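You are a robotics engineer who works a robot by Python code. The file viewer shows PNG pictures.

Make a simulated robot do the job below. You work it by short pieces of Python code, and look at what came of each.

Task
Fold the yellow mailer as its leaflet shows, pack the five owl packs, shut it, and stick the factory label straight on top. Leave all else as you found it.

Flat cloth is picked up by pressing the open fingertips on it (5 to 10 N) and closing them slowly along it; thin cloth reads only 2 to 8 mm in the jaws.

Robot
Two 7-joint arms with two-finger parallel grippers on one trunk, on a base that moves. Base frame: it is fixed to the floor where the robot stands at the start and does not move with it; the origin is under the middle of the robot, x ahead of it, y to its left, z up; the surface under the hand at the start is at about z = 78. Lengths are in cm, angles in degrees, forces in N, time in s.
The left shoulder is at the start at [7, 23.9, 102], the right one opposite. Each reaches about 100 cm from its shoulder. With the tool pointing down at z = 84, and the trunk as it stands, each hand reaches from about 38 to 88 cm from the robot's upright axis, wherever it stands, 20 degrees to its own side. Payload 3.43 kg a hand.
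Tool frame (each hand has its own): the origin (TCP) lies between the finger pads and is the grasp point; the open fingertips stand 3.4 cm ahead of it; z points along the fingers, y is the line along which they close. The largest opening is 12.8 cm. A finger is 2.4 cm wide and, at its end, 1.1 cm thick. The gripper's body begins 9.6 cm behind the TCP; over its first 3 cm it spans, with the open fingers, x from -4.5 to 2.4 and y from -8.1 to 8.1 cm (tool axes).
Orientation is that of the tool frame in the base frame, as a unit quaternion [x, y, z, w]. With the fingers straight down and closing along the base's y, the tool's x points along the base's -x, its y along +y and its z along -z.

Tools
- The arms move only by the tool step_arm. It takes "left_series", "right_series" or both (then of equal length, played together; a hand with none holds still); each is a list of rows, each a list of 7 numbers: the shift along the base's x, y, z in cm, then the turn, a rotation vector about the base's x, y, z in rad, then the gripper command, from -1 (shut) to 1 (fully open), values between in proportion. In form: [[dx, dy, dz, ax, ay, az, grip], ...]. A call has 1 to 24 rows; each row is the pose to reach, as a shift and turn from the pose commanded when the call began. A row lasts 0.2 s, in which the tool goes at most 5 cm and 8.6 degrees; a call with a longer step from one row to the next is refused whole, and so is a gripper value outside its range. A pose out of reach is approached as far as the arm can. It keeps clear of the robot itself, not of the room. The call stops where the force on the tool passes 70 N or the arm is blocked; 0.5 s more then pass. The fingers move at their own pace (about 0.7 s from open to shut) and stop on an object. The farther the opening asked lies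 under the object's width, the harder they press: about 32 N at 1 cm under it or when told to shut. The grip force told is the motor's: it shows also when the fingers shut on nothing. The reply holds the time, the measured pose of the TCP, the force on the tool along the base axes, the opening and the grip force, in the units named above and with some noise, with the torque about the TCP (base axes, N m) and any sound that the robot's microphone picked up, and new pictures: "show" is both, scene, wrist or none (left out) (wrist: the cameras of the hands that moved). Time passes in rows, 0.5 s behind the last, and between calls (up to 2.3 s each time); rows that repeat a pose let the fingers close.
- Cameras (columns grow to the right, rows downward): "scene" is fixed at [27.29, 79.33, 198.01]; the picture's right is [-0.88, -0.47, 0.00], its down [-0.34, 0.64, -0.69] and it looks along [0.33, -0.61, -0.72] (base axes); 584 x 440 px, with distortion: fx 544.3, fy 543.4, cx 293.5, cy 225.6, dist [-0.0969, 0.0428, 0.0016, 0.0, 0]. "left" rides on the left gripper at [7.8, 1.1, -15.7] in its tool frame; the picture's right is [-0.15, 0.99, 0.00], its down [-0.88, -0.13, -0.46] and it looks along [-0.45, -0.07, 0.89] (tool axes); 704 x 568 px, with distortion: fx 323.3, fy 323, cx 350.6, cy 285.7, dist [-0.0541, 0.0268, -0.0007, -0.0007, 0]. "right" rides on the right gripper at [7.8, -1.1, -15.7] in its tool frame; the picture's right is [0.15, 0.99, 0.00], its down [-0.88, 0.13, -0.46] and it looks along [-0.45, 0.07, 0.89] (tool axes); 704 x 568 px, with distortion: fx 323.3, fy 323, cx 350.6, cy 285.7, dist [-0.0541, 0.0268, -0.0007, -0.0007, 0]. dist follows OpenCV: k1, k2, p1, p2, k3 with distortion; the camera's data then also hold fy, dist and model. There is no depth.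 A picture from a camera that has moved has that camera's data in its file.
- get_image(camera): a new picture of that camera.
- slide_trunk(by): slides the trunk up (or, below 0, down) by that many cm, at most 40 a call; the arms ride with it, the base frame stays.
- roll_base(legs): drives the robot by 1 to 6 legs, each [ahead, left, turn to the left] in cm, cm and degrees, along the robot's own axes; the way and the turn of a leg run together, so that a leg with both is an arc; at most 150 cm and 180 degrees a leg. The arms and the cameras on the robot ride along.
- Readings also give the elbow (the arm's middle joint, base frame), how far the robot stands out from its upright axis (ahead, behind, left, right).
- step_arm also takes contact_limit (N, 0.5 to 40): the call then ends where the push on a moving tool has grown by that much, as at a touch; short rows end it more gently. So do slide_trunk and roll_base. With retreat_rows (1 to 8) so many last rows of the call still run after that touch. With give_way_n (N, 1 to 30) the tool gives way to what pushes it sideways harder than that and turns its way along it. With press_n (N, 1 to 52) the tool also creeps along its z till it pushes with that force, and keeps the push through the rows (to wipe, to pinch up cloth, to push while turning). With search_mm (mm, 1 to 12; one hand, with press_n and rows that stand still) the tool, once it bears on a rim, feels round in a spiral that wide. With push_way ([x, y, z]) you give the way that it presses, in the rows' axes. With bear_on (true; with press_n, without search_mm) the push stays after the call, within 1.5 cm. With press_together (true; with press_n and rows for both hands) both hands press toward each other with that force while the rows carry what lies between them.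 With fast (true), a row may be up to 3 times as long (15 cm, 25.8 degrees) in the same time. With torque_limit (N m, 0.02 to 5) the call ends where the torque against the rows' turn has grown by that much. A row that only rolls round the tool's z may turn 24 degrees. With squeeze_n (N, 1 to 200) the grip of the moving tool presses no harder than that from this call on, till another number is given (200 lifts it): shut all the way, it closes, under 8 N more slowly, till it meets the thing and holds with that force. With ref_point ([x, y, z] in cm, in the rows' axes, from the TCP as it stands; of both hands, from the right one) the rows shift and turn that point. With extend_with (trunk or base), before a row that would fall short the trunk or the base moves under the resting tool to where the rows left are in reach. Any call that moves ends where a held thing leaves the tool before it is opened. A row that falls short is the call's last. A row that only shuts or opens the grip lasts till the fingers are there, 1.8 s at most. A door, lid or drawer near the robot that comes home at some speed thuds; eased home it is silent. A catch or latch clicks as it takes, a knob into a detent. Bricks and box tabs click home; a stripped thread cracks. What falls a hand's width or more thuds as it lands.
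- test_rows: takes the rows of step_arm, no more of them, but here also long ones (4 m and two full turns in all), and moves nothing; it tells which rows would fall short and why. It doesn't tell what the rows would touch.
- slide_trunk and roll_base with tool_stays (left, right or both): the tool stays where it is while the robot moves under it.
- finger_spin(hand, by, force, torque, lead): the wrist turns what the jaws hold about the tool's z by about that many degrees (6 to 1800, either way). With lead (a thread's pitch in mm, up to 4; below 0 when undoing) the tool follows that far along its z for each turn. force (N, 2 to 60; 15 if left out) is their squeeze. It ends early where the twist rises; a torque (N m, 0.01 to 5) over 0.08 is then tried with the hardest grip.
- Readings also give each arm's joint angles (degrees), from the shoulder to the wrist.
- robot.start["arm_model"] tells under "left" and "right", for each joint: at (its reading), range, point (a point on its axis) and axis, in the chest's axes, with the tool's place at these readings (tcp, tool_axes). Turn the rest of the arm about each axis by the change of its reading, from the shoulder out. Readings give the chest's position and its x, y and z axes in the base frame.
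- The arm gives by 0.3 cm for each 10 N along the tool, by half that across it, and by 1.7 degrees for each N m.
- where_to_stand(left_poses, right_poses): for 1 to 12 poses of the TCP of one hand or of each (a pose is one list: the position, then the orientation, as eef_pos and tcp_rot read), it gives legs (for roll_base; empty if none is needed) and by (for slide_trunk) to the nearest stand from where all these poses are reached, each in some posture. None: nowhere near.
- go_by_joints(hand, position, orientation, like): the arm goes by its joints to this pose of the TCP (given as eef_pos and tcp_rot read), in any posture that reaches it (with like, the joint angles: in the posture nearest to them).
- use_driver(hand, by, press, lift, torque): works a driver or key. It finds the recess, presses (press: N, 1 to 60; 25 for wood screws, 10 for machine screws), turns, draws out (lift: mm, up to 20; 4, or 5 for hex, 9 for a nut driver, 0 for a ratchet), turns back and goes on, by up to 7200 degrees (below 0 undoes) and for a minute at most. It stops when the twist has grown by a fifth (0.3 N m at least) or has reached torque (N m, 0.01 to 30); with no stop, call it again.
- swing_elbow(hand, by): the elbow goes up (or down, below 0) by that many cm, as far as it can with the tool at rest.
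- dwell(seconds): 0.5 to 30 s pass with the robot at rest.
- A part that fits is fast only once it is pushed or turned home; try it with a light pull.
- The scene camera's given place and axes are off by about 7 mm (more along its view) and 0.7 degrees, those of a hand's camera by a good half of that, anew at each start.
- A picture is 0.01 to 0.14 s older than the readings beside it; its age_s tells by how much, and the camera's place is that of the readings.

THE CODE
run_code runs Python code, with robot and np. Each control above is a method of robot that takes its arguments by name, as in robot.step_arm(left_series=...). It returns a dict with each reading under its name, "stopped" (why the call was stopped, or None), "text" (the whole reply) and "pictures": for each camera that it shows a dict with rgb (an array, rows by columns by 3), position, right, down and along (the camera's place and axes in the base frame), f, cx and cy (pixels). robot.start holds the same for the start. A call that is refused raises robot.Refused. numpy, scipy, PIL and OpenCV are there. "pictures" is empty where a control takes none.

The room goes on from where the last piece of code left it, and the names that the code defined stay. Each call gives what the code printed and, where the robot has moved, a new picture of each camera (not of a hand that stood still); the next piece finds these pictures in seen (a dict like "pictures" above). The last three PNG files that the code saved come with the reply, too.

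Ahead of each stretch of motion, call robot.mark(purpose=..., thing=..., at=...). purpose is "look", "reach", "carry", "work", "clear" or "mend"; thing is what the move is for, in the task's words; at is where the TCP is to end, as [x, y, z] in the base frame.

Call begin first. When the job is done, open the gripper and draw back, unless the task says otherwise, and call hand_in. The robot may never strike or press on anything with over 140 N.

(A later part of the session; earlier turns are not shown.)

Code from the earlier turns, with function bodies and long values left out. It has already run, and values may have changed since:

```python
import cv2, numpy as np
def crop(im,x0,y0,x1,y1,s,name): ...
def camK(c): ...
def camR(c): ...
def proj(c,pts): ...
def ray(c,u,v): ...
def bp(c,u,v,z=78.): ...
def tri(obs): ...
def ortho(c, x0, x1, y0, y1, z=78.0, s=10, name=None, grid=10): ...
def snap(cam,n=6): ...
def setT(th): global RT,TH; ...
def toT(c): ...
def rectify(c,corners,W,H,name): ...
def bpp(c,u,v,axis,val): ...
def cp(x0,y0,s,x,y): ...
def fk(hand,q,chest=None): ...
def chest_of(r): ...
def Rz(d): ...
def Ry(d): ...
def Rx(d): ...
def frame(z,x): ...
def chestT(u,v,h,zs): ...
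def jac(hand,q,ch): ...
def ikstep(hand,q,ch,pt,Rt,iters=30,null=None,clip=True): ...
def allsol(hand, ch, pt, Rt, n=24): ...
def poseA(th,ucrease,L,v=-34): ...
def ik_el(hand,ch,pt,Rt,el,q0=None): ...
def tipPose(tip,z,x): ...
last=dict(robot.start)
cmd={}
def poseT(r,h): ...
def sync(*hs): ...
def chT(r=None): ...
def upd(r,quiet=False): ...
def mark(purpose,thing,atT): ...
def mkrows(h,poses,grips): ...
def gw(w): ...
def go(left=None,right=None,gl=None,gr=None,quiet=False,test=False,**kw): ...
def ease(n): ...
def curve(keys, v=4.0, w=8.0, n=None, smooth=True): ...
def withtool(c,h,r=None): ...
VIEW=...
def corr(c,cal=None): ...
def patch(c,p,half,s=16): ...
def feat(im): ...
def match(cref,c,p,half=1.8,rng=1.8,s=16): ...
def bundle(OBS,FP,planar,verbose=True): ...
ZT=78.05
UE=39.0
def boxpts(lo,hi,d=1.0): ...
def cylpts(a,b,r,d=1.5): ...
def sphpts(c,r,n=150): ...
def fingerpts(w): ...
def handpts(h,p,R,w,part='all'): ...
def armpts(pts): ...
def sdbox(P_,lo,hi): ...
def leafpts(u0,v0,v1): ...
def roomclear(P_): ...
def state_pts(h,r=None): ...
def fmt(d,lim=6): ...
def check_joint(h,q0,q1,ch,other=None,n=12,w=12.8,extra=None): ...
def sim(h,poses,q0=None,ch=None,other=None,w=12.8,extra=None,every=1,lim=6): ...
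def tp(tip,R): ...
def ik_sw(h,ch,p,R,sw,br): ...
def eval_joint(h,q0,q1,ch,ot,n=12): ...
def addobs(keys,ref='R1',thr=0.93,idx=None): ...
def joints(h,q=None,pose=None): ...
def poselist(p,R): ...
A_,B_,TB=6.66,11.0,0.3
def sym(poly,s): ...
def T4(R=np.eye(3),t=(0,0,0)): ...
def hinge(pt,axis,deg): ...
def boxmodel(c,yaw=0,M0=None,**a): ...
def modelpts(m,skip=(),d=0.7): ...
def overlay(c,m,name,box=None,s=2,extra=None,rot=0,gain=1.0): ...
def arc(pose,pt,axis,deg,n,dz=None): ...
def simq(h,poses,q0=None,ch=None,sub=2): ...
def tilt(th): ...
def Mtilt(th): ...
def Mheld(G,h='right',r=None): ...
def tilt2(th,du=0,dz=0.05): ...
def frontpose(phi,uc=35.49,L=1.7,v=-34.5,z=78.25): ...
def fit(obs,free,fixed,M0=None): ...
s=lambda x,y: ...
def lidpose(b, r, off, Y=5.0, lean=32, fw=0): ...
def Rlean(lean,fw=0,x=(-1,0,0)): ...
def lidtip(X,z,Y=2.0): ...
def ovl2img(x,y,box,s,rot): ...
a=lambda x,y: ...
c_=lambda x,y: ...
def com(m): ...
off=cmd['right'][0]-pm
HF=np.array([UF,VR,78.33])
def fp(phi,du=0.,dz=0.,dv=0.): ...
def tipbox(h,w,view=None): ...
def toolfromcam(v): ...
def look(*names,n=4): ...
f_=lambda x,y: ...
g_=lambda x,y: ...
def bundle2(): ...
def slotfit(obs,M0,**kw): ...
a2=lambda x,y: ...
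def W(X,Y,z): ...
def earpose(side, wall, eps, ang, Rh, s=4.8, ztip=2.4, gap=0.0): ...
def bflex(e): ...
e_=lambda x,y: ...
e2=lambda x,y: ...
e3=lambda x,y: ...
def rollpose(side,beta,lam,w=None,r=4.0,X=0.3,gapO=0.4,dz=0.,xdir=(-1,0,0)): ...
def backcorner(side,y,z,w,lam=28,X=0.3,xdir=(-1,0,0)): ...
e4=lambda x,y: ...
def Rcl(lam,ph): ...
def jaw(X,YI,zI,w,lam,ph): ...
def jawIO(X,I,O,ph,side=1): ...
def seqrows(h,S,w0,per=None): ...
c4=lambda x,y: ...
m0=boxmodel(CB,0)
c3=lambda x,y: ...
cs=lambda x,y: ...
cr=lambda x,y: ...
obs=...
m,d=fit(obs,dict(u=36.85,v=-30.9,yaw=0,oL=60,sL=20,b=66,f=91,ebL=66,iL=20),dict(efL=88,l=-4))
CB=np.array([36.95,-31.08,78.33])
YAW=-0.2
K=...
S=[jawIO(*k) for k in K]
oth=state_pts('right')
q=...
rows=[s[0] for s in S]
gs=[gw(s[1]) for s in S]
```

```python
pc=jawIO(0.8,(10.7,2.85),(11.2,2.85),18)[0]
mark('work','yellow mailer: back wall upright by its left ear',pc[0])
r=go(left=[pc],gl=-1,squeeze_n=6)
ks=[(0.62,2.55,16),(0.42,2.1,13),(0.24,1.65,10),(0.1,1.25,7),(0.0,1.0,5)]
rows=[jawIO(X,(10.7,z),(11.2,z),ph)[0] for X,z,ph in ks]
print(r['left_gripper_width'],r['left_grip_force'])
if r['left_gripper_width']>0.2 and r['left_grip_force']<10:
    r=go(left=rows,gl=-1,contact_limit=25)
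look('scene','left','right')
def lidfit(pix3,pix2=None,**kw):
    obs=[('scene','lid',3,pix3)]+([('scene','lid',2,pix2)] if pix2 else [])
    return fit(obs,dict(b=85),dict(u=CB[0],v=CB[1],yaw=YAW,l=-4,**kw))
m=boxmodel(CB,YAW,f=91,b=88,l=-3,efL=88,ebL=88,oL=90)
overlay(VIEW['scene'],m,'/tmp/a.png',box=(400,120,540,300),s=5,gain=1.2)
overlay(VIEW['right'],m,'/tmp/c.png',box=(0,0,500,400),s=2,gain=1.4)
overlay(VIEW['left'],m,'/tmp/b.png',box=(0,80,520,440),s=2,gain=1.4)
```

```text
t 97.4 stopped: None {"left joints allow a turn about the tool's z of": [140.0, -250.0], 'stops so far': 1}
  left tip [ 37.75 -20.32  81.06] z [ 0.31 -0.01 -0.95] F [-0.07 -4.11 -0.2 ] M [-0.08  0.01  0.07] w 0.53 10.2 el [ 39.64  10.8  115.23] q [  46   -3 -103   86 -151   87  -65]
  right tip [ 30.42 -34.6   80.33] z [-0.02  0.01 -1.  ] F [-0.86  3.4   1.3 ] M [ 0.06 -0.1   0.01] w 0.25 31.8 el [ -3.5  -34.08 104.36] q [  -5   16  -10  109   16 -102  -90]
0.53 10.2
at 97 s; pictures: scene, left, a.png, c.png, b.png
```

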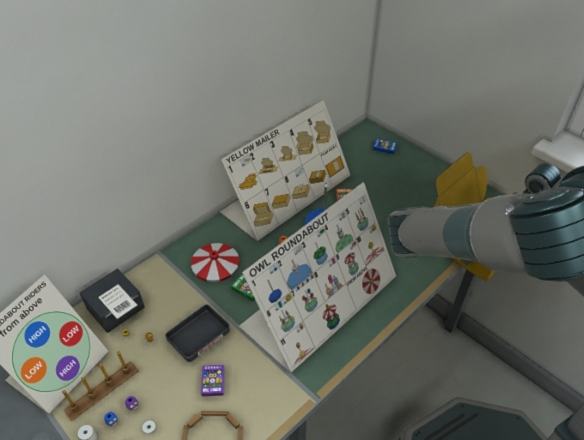

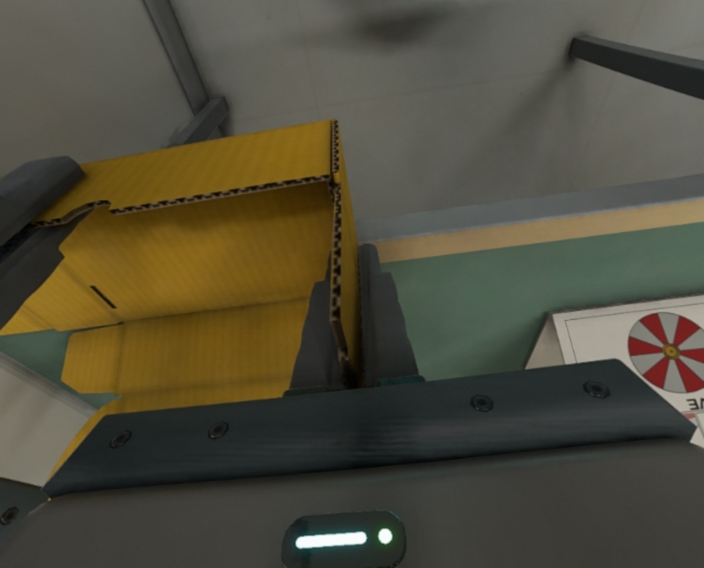

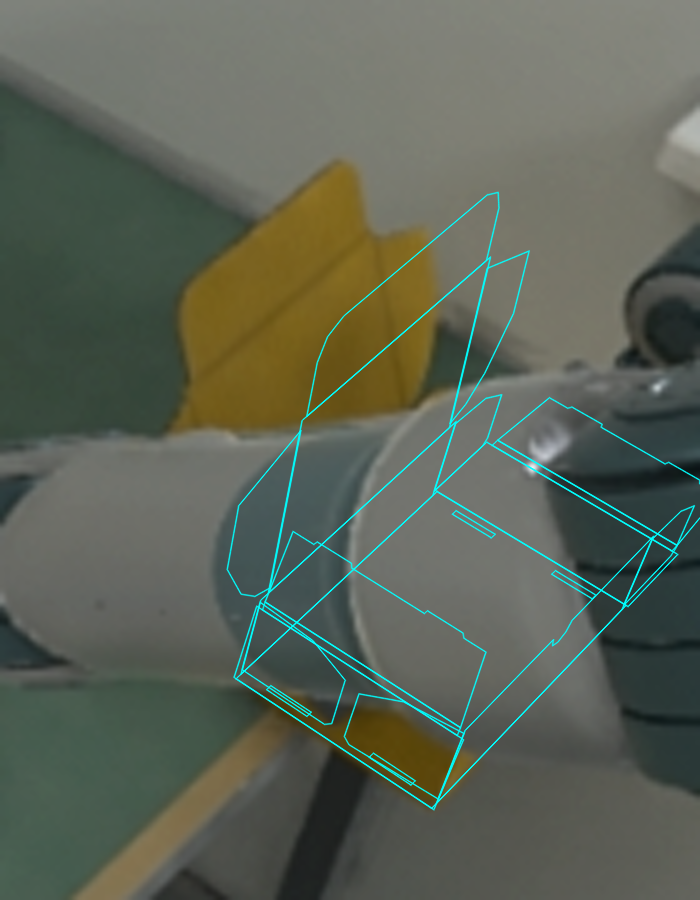

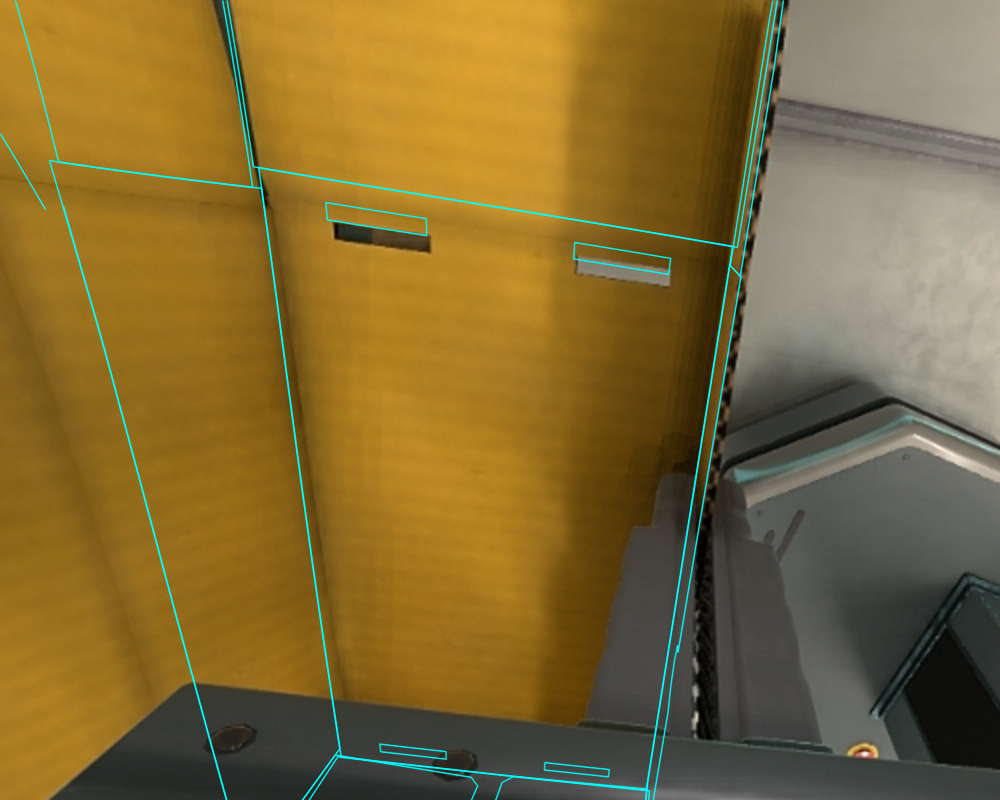

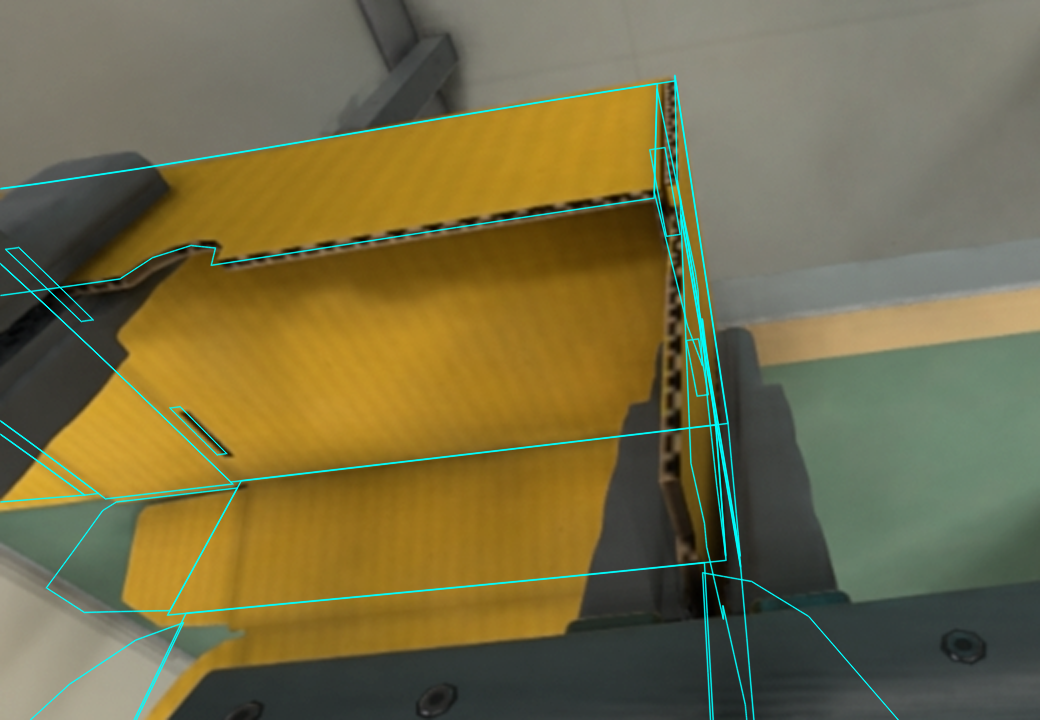

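```python
ks=[(0.6,2.5,16),(0.4,2.0,13),(0.2,1.5,10),(0.05,1.1,7),(-0.05,0.8,5)]
rows=[jawIO(X,(10.55,z),(11.05,z),ph)[0] for X,z,ph in ks]
mark('work','yellow mailer: back wall upright by its left ear',rows[-1][0])
r=go(left=rows,gl=-1,contact_limit=25)
look('scene','left','right')
m=boxmodel(CB,YAW,f=91,b=88,l=-3,efL=88,ebL=88,oL=90)
overlay(VIEW['scene'],m,'/tmp/a.png',box=(400,120,540,300),s=5,gain=1.2)
overlay(VIEW['right'],m,'/tmp/c.png',box=(0,0,500,400),s=2,gain=1.4)
overlay(VIEW['left'],m,'/tmp/b.png',box=(0,80,520,440),s=2,gain=1.4)
```

```text
t 99.1 stopped: None {"left joints allow a turn about the tool's z of": [120.0, -270.0], 'stops so far': 1}
  left tip [ 37.14 -20.35  79.51] z [ 0.1 -0.  -1. ] F [ 0.42  0.66 11.  ] M [-0.02 -0.08  0.06] w 0.57 8.0 el [ 40.39  11.68 115.43] q [  46   -2  -98   80 -139   80  -75]
  right tip [ 30.19 -34.66  80.17] z [-0.02  0.   -1.  ] F [ 0.13  2.24 -2.  ] M [0.04 0.03 0.08] w 0.25 32.1 el [ -3.11 -33.86 104.19] q [  -5   16  -10  109   16 -102  -90]
at 99 s; pictures: scene, left, a.png, c.png, b.png
```

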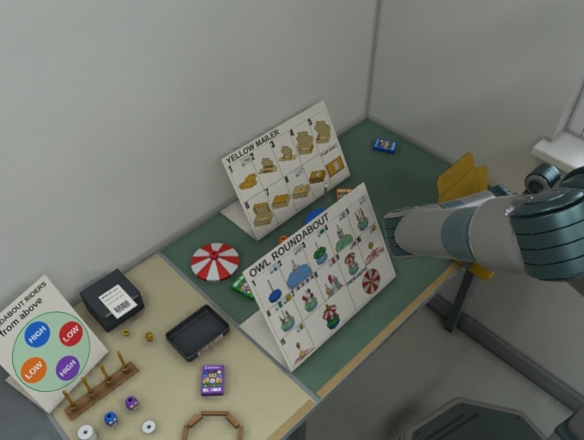

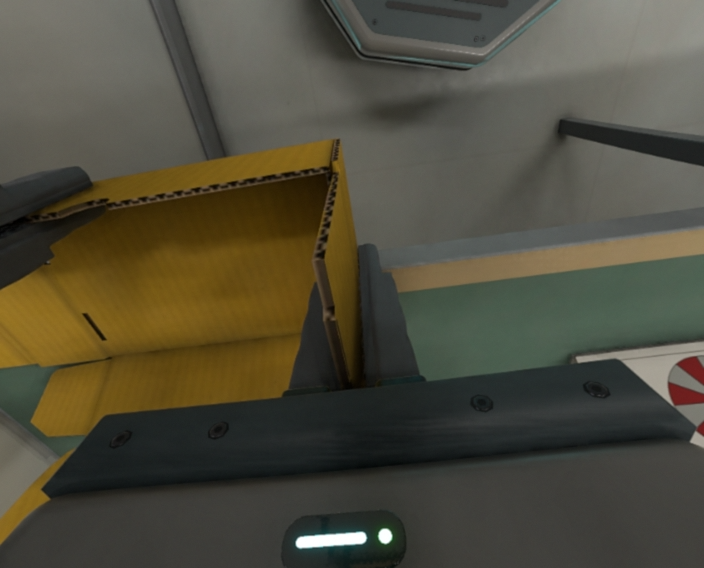

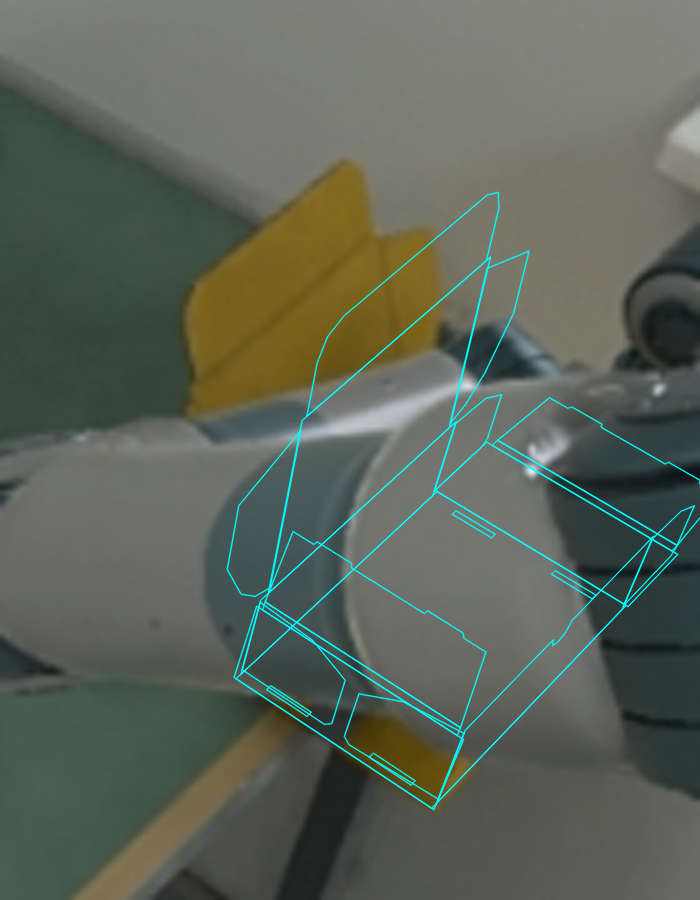

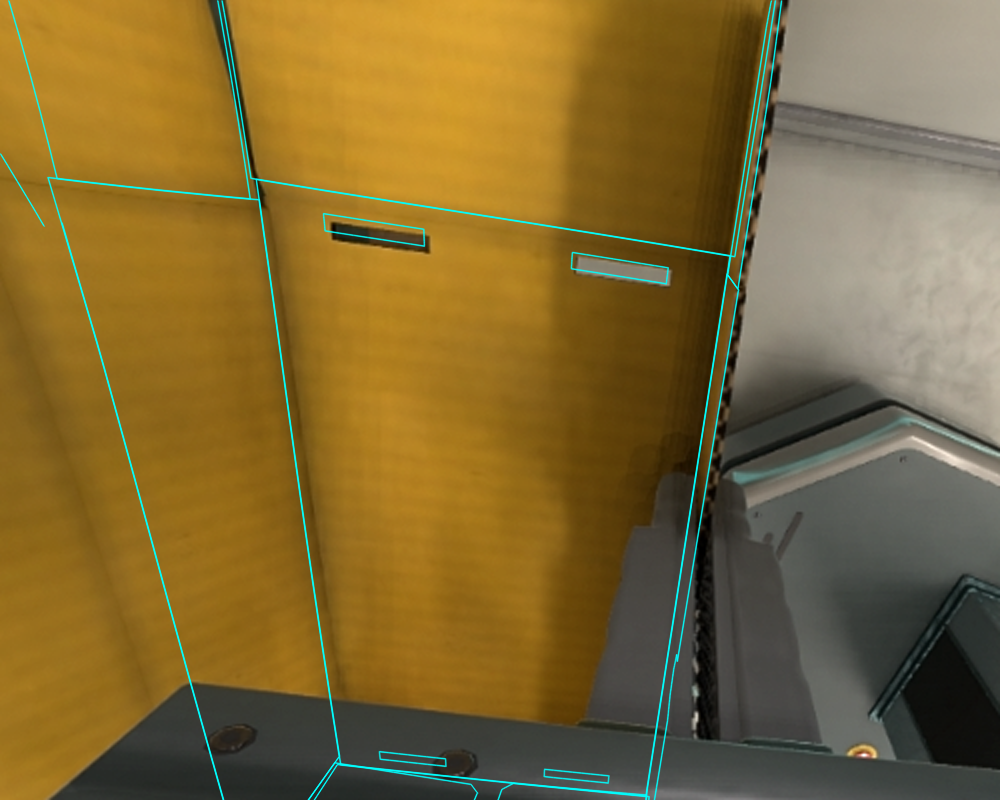

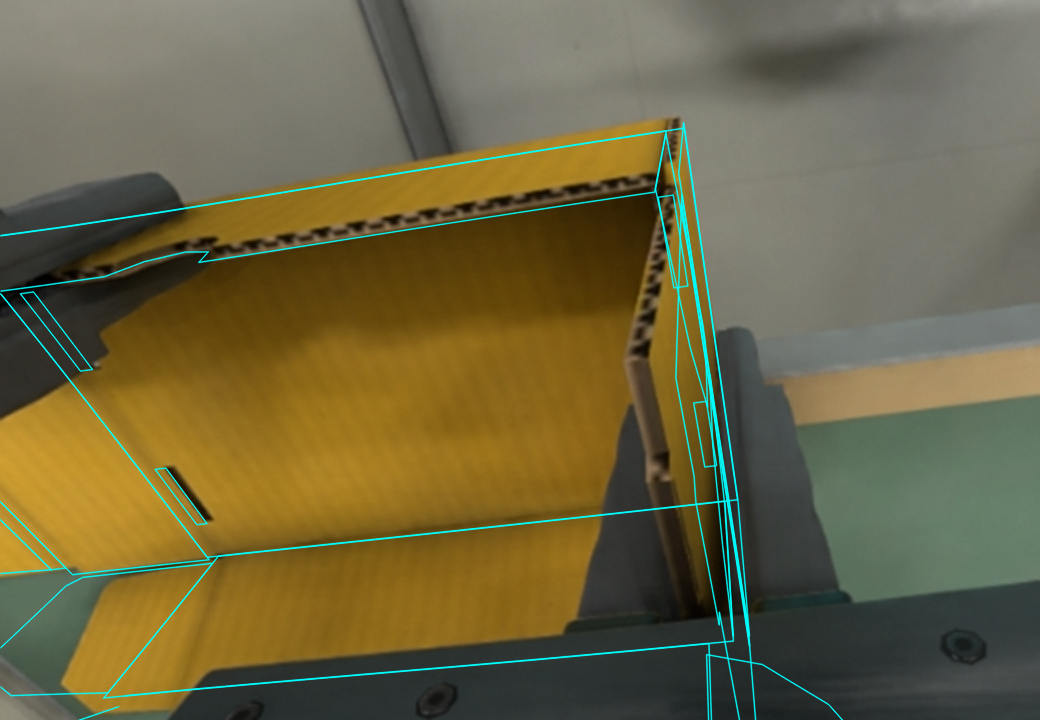

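```python
YC=10.78
p1=jawIO(1.3,(YC-.6,2.0),(YC+.7,2.0),-2)[0]; p2=jawIO(2.7,(YC-.6,2.9),(YC+.7,2.9),-8)[0]
pc=jawIO(3.2,(YC-.25,3.1),(YC+.25,3.1),-12)[0]
dr=arc(pc,W(A_,YC,0),(0,-1,0),25,6)
sim('left',[p1,p2,pc]+dr,other=state_pts('right'),w=1,lim=3)
mark('mend','yellow mailer: back wall upright by its left ear',pc[0])
pn=poseT(last,'left')
r=go(left=[pn,p1,p2,pc],gl=gw(1.4))
r=go(left=[pc],gl=-1,squeeze_n=10)
mark('work','yellow mailer: back wall upright by its left ear',dr[-1][0])
r=go(left=dr,gl=-1,contact_limit=32)
look('scene','left','right')
overlay(VIEW['scene'],m,'/tmp/a.png',box=(400,120,540,300),s=5,gain=1.2)
overlay(VIEW['right'],m,'/tmp/c.png',box=(0,0,500,400),s=2,gain=1.4)
overlay(VIEW['left'],m,'/tmp/b.png',box=(0,80,520,440),s=2,gain=1.4)
```

```text
0 tip [ 38.29 -20.25  80.33] el [ 41.  12. 116.] q [  47   -1  -95   76 -129   78  -83]  {'table': 2.2, 'other': 1.9}
1 tip [ 39.69 -20.26  81.23] el [ 42.  12. 117.] q [  49    0  -91   72 -121   77  -90]  {'other': 2.0}
2 tip [ 40.19 -20.31  81.43] el [ 42.  12. 118.] q [  49   -1  -90   68 -117   77  -95]  {'other': 2.7}
3 tip [ 40.05 -20.31  81.26] el [ 42.  12. 117.] q [  49   -1  -91   70 -120   77  -92]  {'other': 2.2}
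4 tip [ 39.81 -20.31  80.95] el [ 42.  12. 117.] q [  49    0  -93   74 -125   77  -87]  {'table': 2.8, 'other': 1.8}
5 tip [ 39.6  -20.31  80.61] el [ 42.  12. 117.] q [  48   -1  -96   77 -131   77  -82]  {'table': 2.6, 'other': 1.9}
6 tip [ 39.42 -20.31  80.25] el [ 41.  12. 117.] q [  48   -1  -98   79 -136   78  -77]  {'table': 2.2, 'other': 1.8}
7 tip [ 39.27 -20.31  79.88] el [ 41.  11. 116.] q [  47   -2 -101   80 -142   80  -73]  {'table': 1.8, 'other': 1.8}
8 tip [ 39.2  -20.31  79.68] el [ 40.  11. 116.] q [  47   -2 -102   80 -145   81  -71]  {'table': 1.5, 'other': 1.8}
t 100.4 stopped: None {"left joints allow a turn about the tool's z of": [80.0, -230.0], 'stops so far': 1}
  left tip [ 40.45 -20.35  81.27] z [-0.21  0.   -0.98] F [-0.87  1.09 -1.4 ] M [-0.01 -0.06 -0.03] w 1.43 0.6 el [ 41.92  12.18 117.71] q [  49   -1  -90   69 -117   78  -94]
  right tip [ 30.26 -34.84  80.33] z [-0.01  0.01 -1.  ] F [ 2.09 -1.65  2.  ] M [ 0.08 -0.26 -0.36] w 0.25 31.9 el [ -3.3  -33.91 104.21] q [  -5   16   -9  109   16 -101  -90]
t 101.1 stopped: None {"left joints allow a turn about the tool's z of": [80.0, -230.0], 'stops so far': 1}
  left tip [ 40.29 -20.38  81.19] z [-0.21  0.   -0.98] F [-4.37 -0.12 -1.6 ] M [-0.02  0.02 -0.09] w 0.56 19.1 el [ 42.3   11.72 117.68] q [  49   -1  -90   68 -117   78  -95]
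  right tip [ 30.31 -34.68  80.31] z [-0.01  0.01 -1.  ] F [3.31 1.46 2.  ] M [ 0.24 -0.31 -0.15] w 0.25 31.7 el [ -3.3  -33.91 104.21] q [  -5   16  -10  109   16 -101  -90]
t 103.0 stopped: None {"left joints allow a turn about the tool's z of": [130.0, -260.0], 'stops so far': 1}
  left tip [ 39.83 -20.4   80.18] z [ 0.24 -0.01 -0.97] F [ 6.93  2.29 13.9 ] M [-0.05 -0.14  0.12] w 0.58 10.9 el [ 40.3   11.54 115.8 ] q [  47   -2 -101   82 -146   82  -70]
  right tip [ 30.07 -34.93  80.11] z [-0.02  0.   -1.  ] F [-3.51 -1.84 -1.9 ] M [0.   0.02 0.24] w 0.25 31.9 el [ -3.01 -34.25 104.1 ] q [  -5   17  -10  109   16 -102  -90]
at 103 s; pictures: scene, left, a.png, c.png, b.png
```

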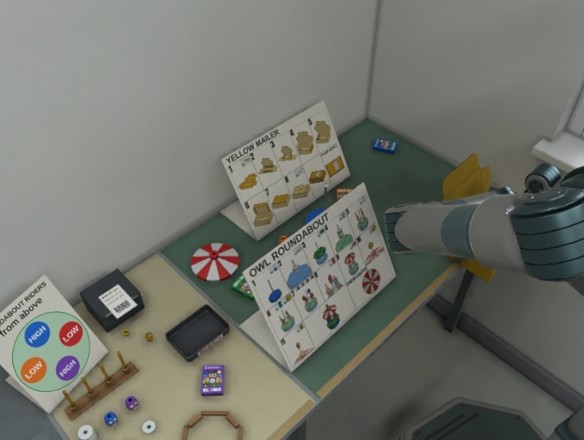

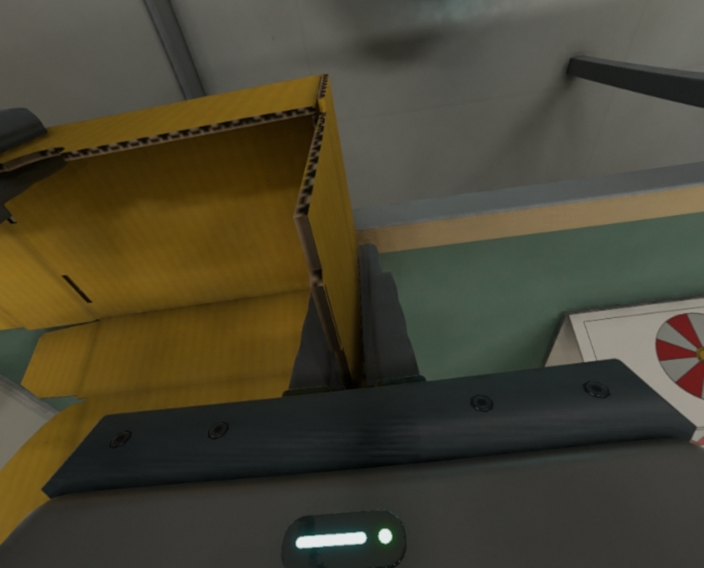

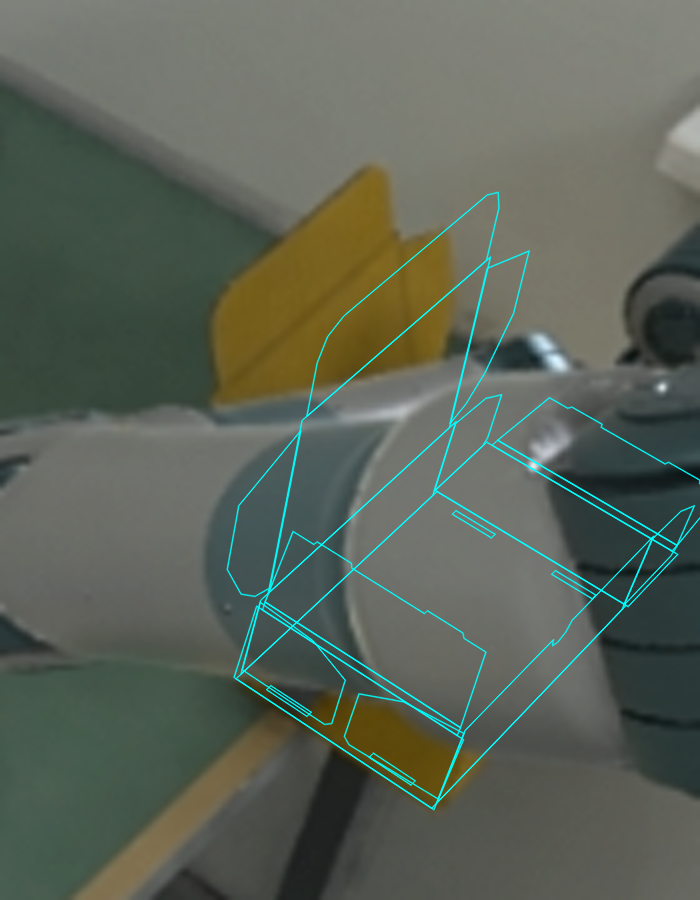

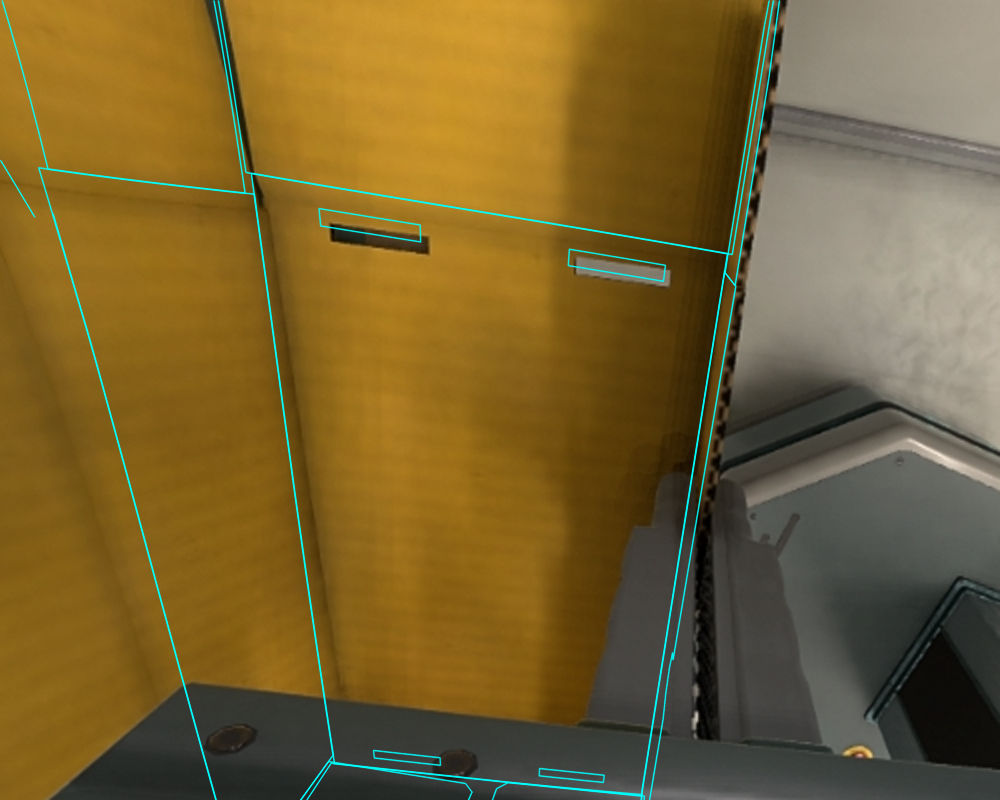

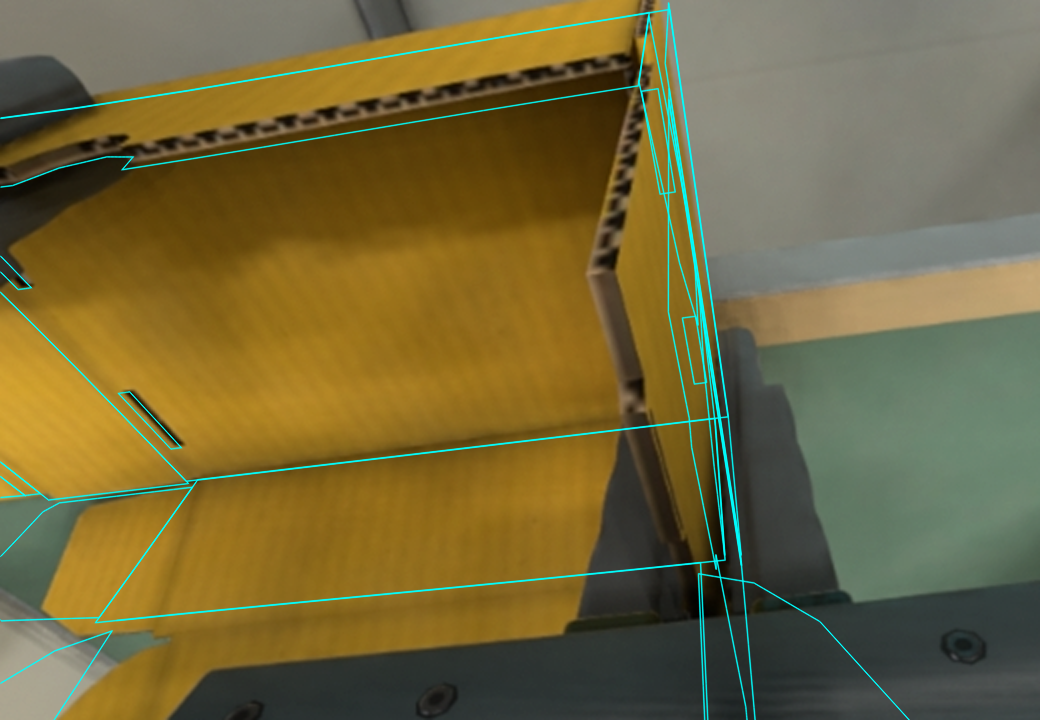

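```python
def lines_img(view,name,box,s,specs,gain=1.3):
    mm={}
    for i,(u,z) in enumerate(specs):
        mm[i]=np.array([[u,-40,z],[u,-20,z],[u,0,z],[u,30,z],[u,0,z],[u,-20,z]],float)
    overlay(view,mm,name,box=box,s=s,gain=gain)
print(UE,ZT,corr(VIEW['left'])['position'] if 'position' in corr(VIEW['left']) else corr(VIEW['left']).keys())
crop(VIEW['left']['rgb'],380,140,704,330,3,'/tmp/a.png')
crop(VIEW['scene']['rgb'],300,250,500,420,5,'/tmp/b.png')
g=VIEW['left']['rgb'].astype(float)
for x in (450,550,650):
    print(x,[(y,tuple(g[y,x-2:x+3].mean(0).round().astype(int))) for y in range(165,260,4)])
```

```text
39.0 78.05 [ 27.68 -19.46  96.42]
450 [(165, (np.int64(91), np.int64(92), np.int64(85))), (169, (np.int64(91), np.int64(92), np.int64(85))), (173, (np.int64(91), np.int64(91), np.int64(84))), (177, (np.int64(90), np.int64(91), np.int64(84))), (181, (np.int64(90), np.int64(90), np.int64(83))), (185, (np.int64(89), np.int64(90), np.int64(83))), (189, (np.int64(89), np.int64(89), np.int64(82))), (193, (np.int64(88), np.int64(89), np.int64(82))), (197, (np.int64(90), np.int64(95), np.int64(92))), (201, (np.int64(91), np.int64(96), np.int64(94))), (205, (np.int64(90), np.int64(95), np.int64(92))), (209, (np.int64(89), np.int64(95), np.int64(92))), (213, (np.int64(88), np.int64(93), np.int64(90))), (217, (np.int64(101), np.int64(99), np.int64(92))), (221, (np.int64(124), np.int64(105), np.int64(73))), (225, (np.int64(130), np.int64(111), np.int64(78))), (229, (np.int64(130), np.int64(111), np.int64(77))), (233, (np.int64(131), np.int64(112), np.int64(78))), (237, (np.int64(132), np.int64(111), np.int64(77))), (241, (np.int64(131), np.int64(110), np.int64(77))), (245, (np.int64(73), np.int64(83), np.int64(65))), (249, (np.int64(68), np.int64(85), np.int64(70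))), (253, (np.int64(69), np.int64(85), np.int64(70))), (257, (np.int64(69), np.int64(86), np.int64(71)))]
550 [(165, (np.int64(90), np.int64(90), np.int64(83))), (169, (np.int64(89), np.int64(90), np.int64(82))), (173, (np.int64(88), np.int64(87), np.int64(80))), (177, (np.int64(88), np.int64(87), np.int64(79))), (181, (np.int64(86), np.int64(86), np.int64(80))), (185, (np.int64(90), np.int64(94), np.int64(92))), (189, (np.int64(91), np.int64(96), np.int64(94))), (193, (np.int64(91), np.int64(95), np.int64(93))), (197, (np.int64(91), np.int64(95), np.int64(93))), (201, (np.int64(94), np.int64(97), np.int64(95))), (205, (np.int64(121), np.int64(114), np.int64(102))), (209, (np.int64(142), np.int64(121), np.int64(87))), (213, (np.int64(144), np.int64(124), np.int64(89))), (217, (np.int64(142), np.int64(121), np.int64(86))), (221, (np.int64(142), np.int64(121), np.int64(87))), (225, (np.int64(144), np.int64(122), np.int64(88))), (229, (np.int64(142), np.int64(122), np.int64(88))), (233, (np.int64(74), np.int64(89), np.int64(73))), (237, (np.int64(74), np.int64(90), np.int64(76))), (241, (np.int64(75), np.int64(90), np.int64(77))), (245, (np.int64(74), np.int64(90), np.int64(76))), (249, (np.int64(75), np.int64(91), np.int64(77))), (253, (np.int64(75), np.int64(91), np.int64(77))), (257, (np.int64(75), np.int64(92), np.int64(76)))]
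650 [(165, (np.int64(101), np.int64(100), np.int64(93))), (169, (np.int64(86), np.int64(87), np.int64(83))), (173, (np.int64(84), np.int64(87), np.int64(85))), (177, (np.int64(85), np.int64(88), np.int64(86))), (181, (np.int64(86), np.int64(88), np.int64(86))), (185, (np.int64(85), np.int64(88), np.int64(86))), (189, (np.int64(102), np.int64(103), np.int64(102))), (193, (np.int64(139), np.int64(125), np.int64(99))), (197, (np.int64(149), np.int64(130), np.int64(93))), (201, (np.int64(150), np.int64(131), np.int64(94))), (205, (np.int64(151), np.int64(132), np.int64(94))), (209, (np.int64(152), np.int64(132), np.int64(95))), (213, (np.int64(153), np.int64(132), np.int64(94))), (217, (np.int64(143), np.int64(129), np.int64(96))), (221, (np.int64(79), np.int64(97), np.int64(81))), (225, (np.int64(80), np.int64(97), np.int64(83))), (229, (np.int64(80), np.int64(98), np.int64(83))), (233, (np.int64(81), np.int64(99), np.int64(84))), (237, (np.int64(81), np.int64(98), np.int64(83))), (241, (np.int64(80), np.int64(97), np.int64(83))), (245, (np.int64(78), np.int64(97), np.int64(82))), (249, (np.int64(78), np.int64(96), np.int64(81))), (253, (np.int64(79), np.int64(98), np.int64(83))), (257, (np.int64(81), np.int64(99), np.int64(83)))]
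at 103 s; pictures: a.png, b.png
```

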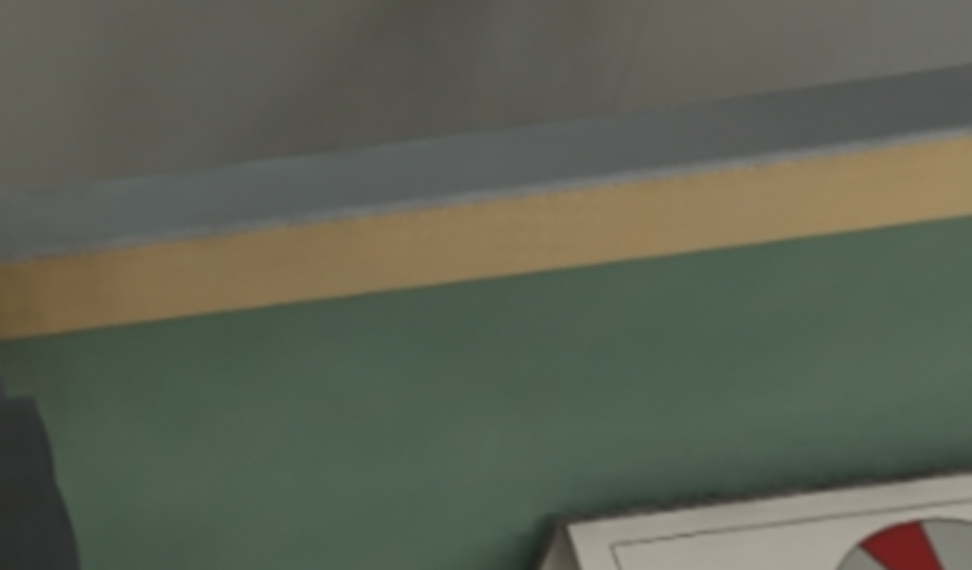

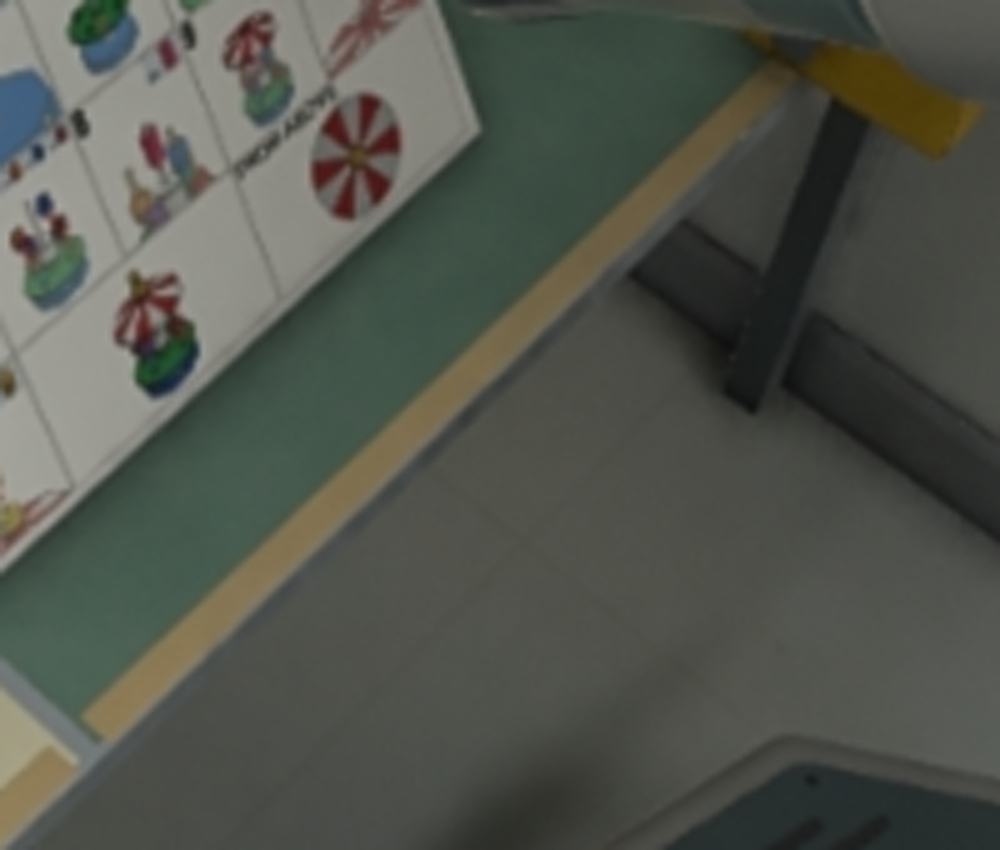

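```python
C=corr(VIEW['left'])
for x,yb,yt,ym in ((450,195.5,217,243.5),(550,183,203.5,231.5),(650,168.5,189,219)):
    pt=bp(C,x,yt,78.05); pm=bp(C,x,ym,78.05); pb=bp(C,x,yb,78.05)
    o=C['position']; dvec=pb-o; k=(pt[0]-o[0])/dvec[0]
    print('top',pt,'mat',pm,'bottom if vertical',o+k*dvec)
Cs=corr(VIEW['scene'])
for (xt,yt),(xb,yb) in (((205,665),(215,677)),((500,385),(510,398))):
    a=cp(300,250,5,xt,yt); b=cp(300,250,5,xb,yb)
    pt=bp(Cs,*a,78.05); pb=bp(Cs,*b,78.05); o=Cs['position']; dvec=pb-o; k=(pt[0]-o[0])/dvec[0]; print(pt,o+k*dvec)
```

```text
top [ 38.74 -13.92  78.05] mat [ 40.82 -13.79  78.05] bottom if vertical [ 38.74 -13.14  75.13]
top [38.69 -7.51 78.05] mat [40.88 -6.94 78.05] bottom if vertical [38.69 -6.15 75.3 ]
top [38.6  -1.31 78.05] mat [40.9  -0.25 78.05] bottom if vertical [38.6   0.62 75.34]
[38.38 31.66 78.05] [38.38 30.67 75.47]
[38.29  8.94 78.05] [38.29  7.38 75.11]
at 103 s; pictures: none, as the robot has not moved
```

```python
print(cmd['right'][0],poseT(last,'right')[0],CB,YAW, off, HF)
pcl=jawIO(-0.6,(10.8,5.6),(11.05,5.6),3)[0]
def rigid(pose,c0,c1,Q=np.eye(3)): return (c1+Q@(pose[0]-c0),Q@pose[1])
Qf=Rz(0.8)@Ry(-1.5)
print((Qf@np.array([1.,0,0])))
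path=[(CB+[-3.5,0,0.15],np.eye(3)),(CB+[-7.3,0,0.0],Rz(0.4)),(CB+[-7.2,0,-2.8],Qf),(CB+[-4.9,0,-2.85],Qf)]
L=[rigid(pcl,CB,c,Q) for c,Q in path]; Rr=[rigid(cmd['right'],CB,c,Q) for c,Q in path]
ql=sim('left',[pcl]+L,w=0.3,lim=4); qr=sim('right',Rr,w=0.3,lim=8)
CB0=CB.copy(); CB=path[-1][0]
oth=np.concatenate([handpts('right',*Rr[-1],0.3),armpts(fk('right',qr,chT())[2])])
S=[jawIO(-0.3,(10.0,10),(12.5,10),3),jawIO(0,(14.5,13.6),(16.8,12.8),3),backcorner(1,13.5,9.5,2.0)]+[rollpose(1,b,l) for b,l in ((27,28),(60,28),(90,25),(110,22),(130,15),(150,7),(165,2),(180,0))]
q=ql
for ps,w in S: print(round(w,1),end=' '); q=sim('left',[ps],q0=q,other=oth,w=w,lim=4)
CB=CB0
```

```text
[ 30.44 -34.72  83.54] [ 30.14 -34.94  83.51] [ 36.95 -31.08  78.33] -0.2 [ 0.19  0.03 -0.08] [ 32.6  -34.72  78.33]
[1.   0.01 0.03]
0 tip [ 36.39 -20.15  83.93] el [ 42.  12. 117.] q [  49    0  -96   87 -134   84  -74]  {}
1 tip [ 32.89 -20.15  84.08] el [ 41.  12. 116.] q [  47   -1  -97   90 -136   86  -70]  {}
2 tip [ 29.01 -20.16  83.93] el [ 39.  11. 115.] q [  45   -3  -99   92 -138   88  -66]  {}
3 tip [ 28.89 -20.16  81.11] el [ 38.  11. 114.] q [  43   -3 -101   89 -141   86  -65]  {}
4 tip [ 31.19 -20.16  81.06] el [ 39.  11. 115.] q [  44   -3 -100   87 -140   84  -68]  {}
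0 tip [ 26.88 -34.72  80.29] el [ -6. -34. 104.] q [  -9   18   -9  113   16 -101  -90]  {'sill': 5.0}
1 tip [ 23.1  -34.77  80.14] el [-10. -34. 105.] q [-15  19  -7 116  16 -99 -90]  {'sill': 4.9}
2 tip [ 23.18 -34.81  77.17] el [-11. -34. 105.] q [-16  19  -8 112  16 -93 -91]  {'sill': 4.9}
3 tip [ 25.48 -34.81  77.12] el [ -9. -34. 105.] q [-12  18  -9 110  15 -94 -91]  {'sill': 4.9}
2.5 0 tip [ 31.79 -19.83  85.48] el [ 41.  12. 116.] q [  47   -1  -97   93 -136   89  -68]  {'other': 1.9}
2.4 0 tip [ 32.1  -15.43  88.68] el [ 43.  25. 116.] q [  45   16  -96  114 -148   75  -64]  {}
2.0 0 tip [ 32.4  -15.82  84.04] el [ 40.  29. 114.] q [  41   21  -97  108 -151   57  -69]  {}
1.7 0 tip [ 32.39 -20.19  85.14] el [ 41.  25. 114.] q [  42   15  -96  105 -149   59  -69]  {}
3.9 0 tip [ 32.38 -21.15  83.09] el [ 40.  24. 113.] q [  41   14  -96  101 -150   57  -70]  {}
5.7 0 tip [ 32.38 -21.99  81.21] el [ 40.  22. 113.] q [  41   11  -97   96 -148   58  -71]  {}
5.4 0 tip [ 32.38 -21.95  79.91] el [ 40.  20. 113.] q [  41    9  -98   93 -147   59  -71]  {}
4.6 0 tip [ 32.38 -21.67  78.98] el [ 40.  17. 114.] q [  43    5  -99   89 -143   65  -72]  {}
3.5 0 tip [ 32.38 -21.19  78.3 ] el [ 40.  14. 114.] q [  44    1 -100   84 -138   72  -73]  {'other': 2.6}
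2.6 0 tip [ 32.39 -20.73  77.92] el [ 39.  12. 115.] q [  44   -2 -100   80 -135   75  -74]  {'other': 1.9}
1.6 0 tip [ 32.39 -20.22  77.68] el [ 39.  11. 115.] q [  45   -3 -101   79 -134   77  -74]  {'other': 2.0}
at 103 s; pictures: none, as the robot has not moved
```

```python
pn=poseT(last,'left')
p1=jawIO(1.8,(10.1,3.2),(11.5,3.2),9)[0]; p2=jawIO(0.2,(10.1,5.0),(11.5,5.0),5)[0]
pcl=jawIO(-0.6,(10.7,5.6),(10.95,5.6),3)[0]
# front wall eased to 87 deg about its crease
hf=np.array([CB[0]-A_,-34.7,78.33]); pr=arc(cmd['right'],hf,(0,-1,0),4,4)
mark('reach','yellow mailer: left side wall',pcl[0])
r=go(left=[pn,p1,p2,pcl],right=pr,gl=gw(1.4),squeeze_n=200)
r=go(left=[pcl],gl=-1,squeeze_n=15)
R0=cmd['right']
path=[(CB+[-3.7,0,0.15],np.eye(3)),(CB+[-7.3,0,0.0],Rz(0.4)),(CB+[-7.3,0,-2.0],Qf),(CB+[-6.6,0,-2.85],Qf)]
L=curve([pcl]+[rigid(pcl,CB,c,Q) for c,Q in path],n=7)
G=np.linalg.inv(T4(pcl[1],pcl[0]))@T4(R0[1],R0[0])
Rr=[((T4(R_,p_)@G)[:3,3],(T4(R_,p_)@G)[:3,:3]) for p_,R_ in L]
print([np.round(p_-pcl[0],1) for p_,_ in L])
mark('carry','yellow mailer: back wall against the table edge',L[-1][0])
r=go(left=L,right=Rr)
look('scene','left','right')
CBa=path[-1][0]
m=boxmodel(None,M0=T4(Qf,CBa),f=88,b=72,l=-3,efL=88,ebL=88,oL=90)
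overlay(VIEW['scene'],m,'/tmp/a.png',box=(420,140,560,320),s=5,gain=1.2)
overlay(VIEW['right'],m,'/tmp/c.png',box=(0,0,500,400),s=2,gain=1.4)
overlay(VIEW['left'],m,'/tmp/b.png',box=(0,80,620,440),s=2,gain=1.4)
```

```text
t 104.3 stopped: None {"left joints allow a turn about the tool's z of": [120.0, -270.0], "right joints allow a turn about the tool's z of": [90.0, -170.0], 'stops so far': 1}
  left tip [ 36.69 -20.3   83.79] z [ 0.06 -0.   -1.  ] F [0.78 1.19 0.5 ] M [0.01 0.   0.  ] w 1.4 1.5 el [ 41.62  12.38 117.14] q [  49    0  -97   87 -134   84  -73]
  right tip [ 30.22 -34.83  80.13] z [ 0.06  0.01 -1.  ] F [-0.3  -1.04  0.5 ] M [ 0.17 -0.1   0.03] w 0.25 31.7 el [ -5.22 -33.78 104.49] q [ -8  17  -9 111  16 -97 -90]
t 105.8 stopped: None {"left joints allow a turn about the tool's z of": [120.0, -270.0], 'stops so far': 1}
  left tip [ 36.69 -20.32  83.84] z [ 0.05  0.   -1.  ] F [1.25 2.7  0.1 ] M [ 0.08 -0.12  0.  ] w 0.28 16.5 el [ 41.86  12.55 117.17] q [  49    0  -96   87 -134   84  -73]
  right tip [ 30.22 -34.86  80.13] z [ 0.05  0.01 -1.  ] F [-1.55 -2.06  1.  ] M [ 0.14 -0.06  0.05] w 0.25 32.3 el [ -5.22 -33.78 104.49] q [ -8  17  -9 111  16 -97 -90]
[array([-1. ,  0. ,  0.1]), array([-2.7,  0. ,  0.1]), array([-4.4, -0. ,  0.1]), array([-6.2, -0. ,  0.1]), array([-7.5, -0. , -0.5]), array([-7.6, -0. , -2.2]), array([-7. , -0. , -2.9])]
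t 107.7 stopped: None {"left joints allow a turn about the tool's z of": [130.0, -260.0], "right joints allow a turn about the tool's z of": [80.0, -180.0], 'stops so far': 1}
  left tip [ 29.68 -20.37  81.18] z [ 0.08  0.01 -1.  ] F [2.28 2.08 0.2 ] M [0.1  0.05 0.05] w 0.28 17.0 el [ 38.28  11.52 113.87] q [  44   -3 -101   88 -141   86  -66]
  right tip [ 23.62 -34.92  77.23] z [ 0.08  0.   -1.  ] F [-0.87 -2.9  -0.3 ] M [-0.01 -0.04  0.03] w 0.25 31.8 el [-12.46 -33.61 105.86] q [-18  19  -7 114  16 -88 -91]
at 108 s; pictures: scene, right, left, a.png, c.png, b.png
```

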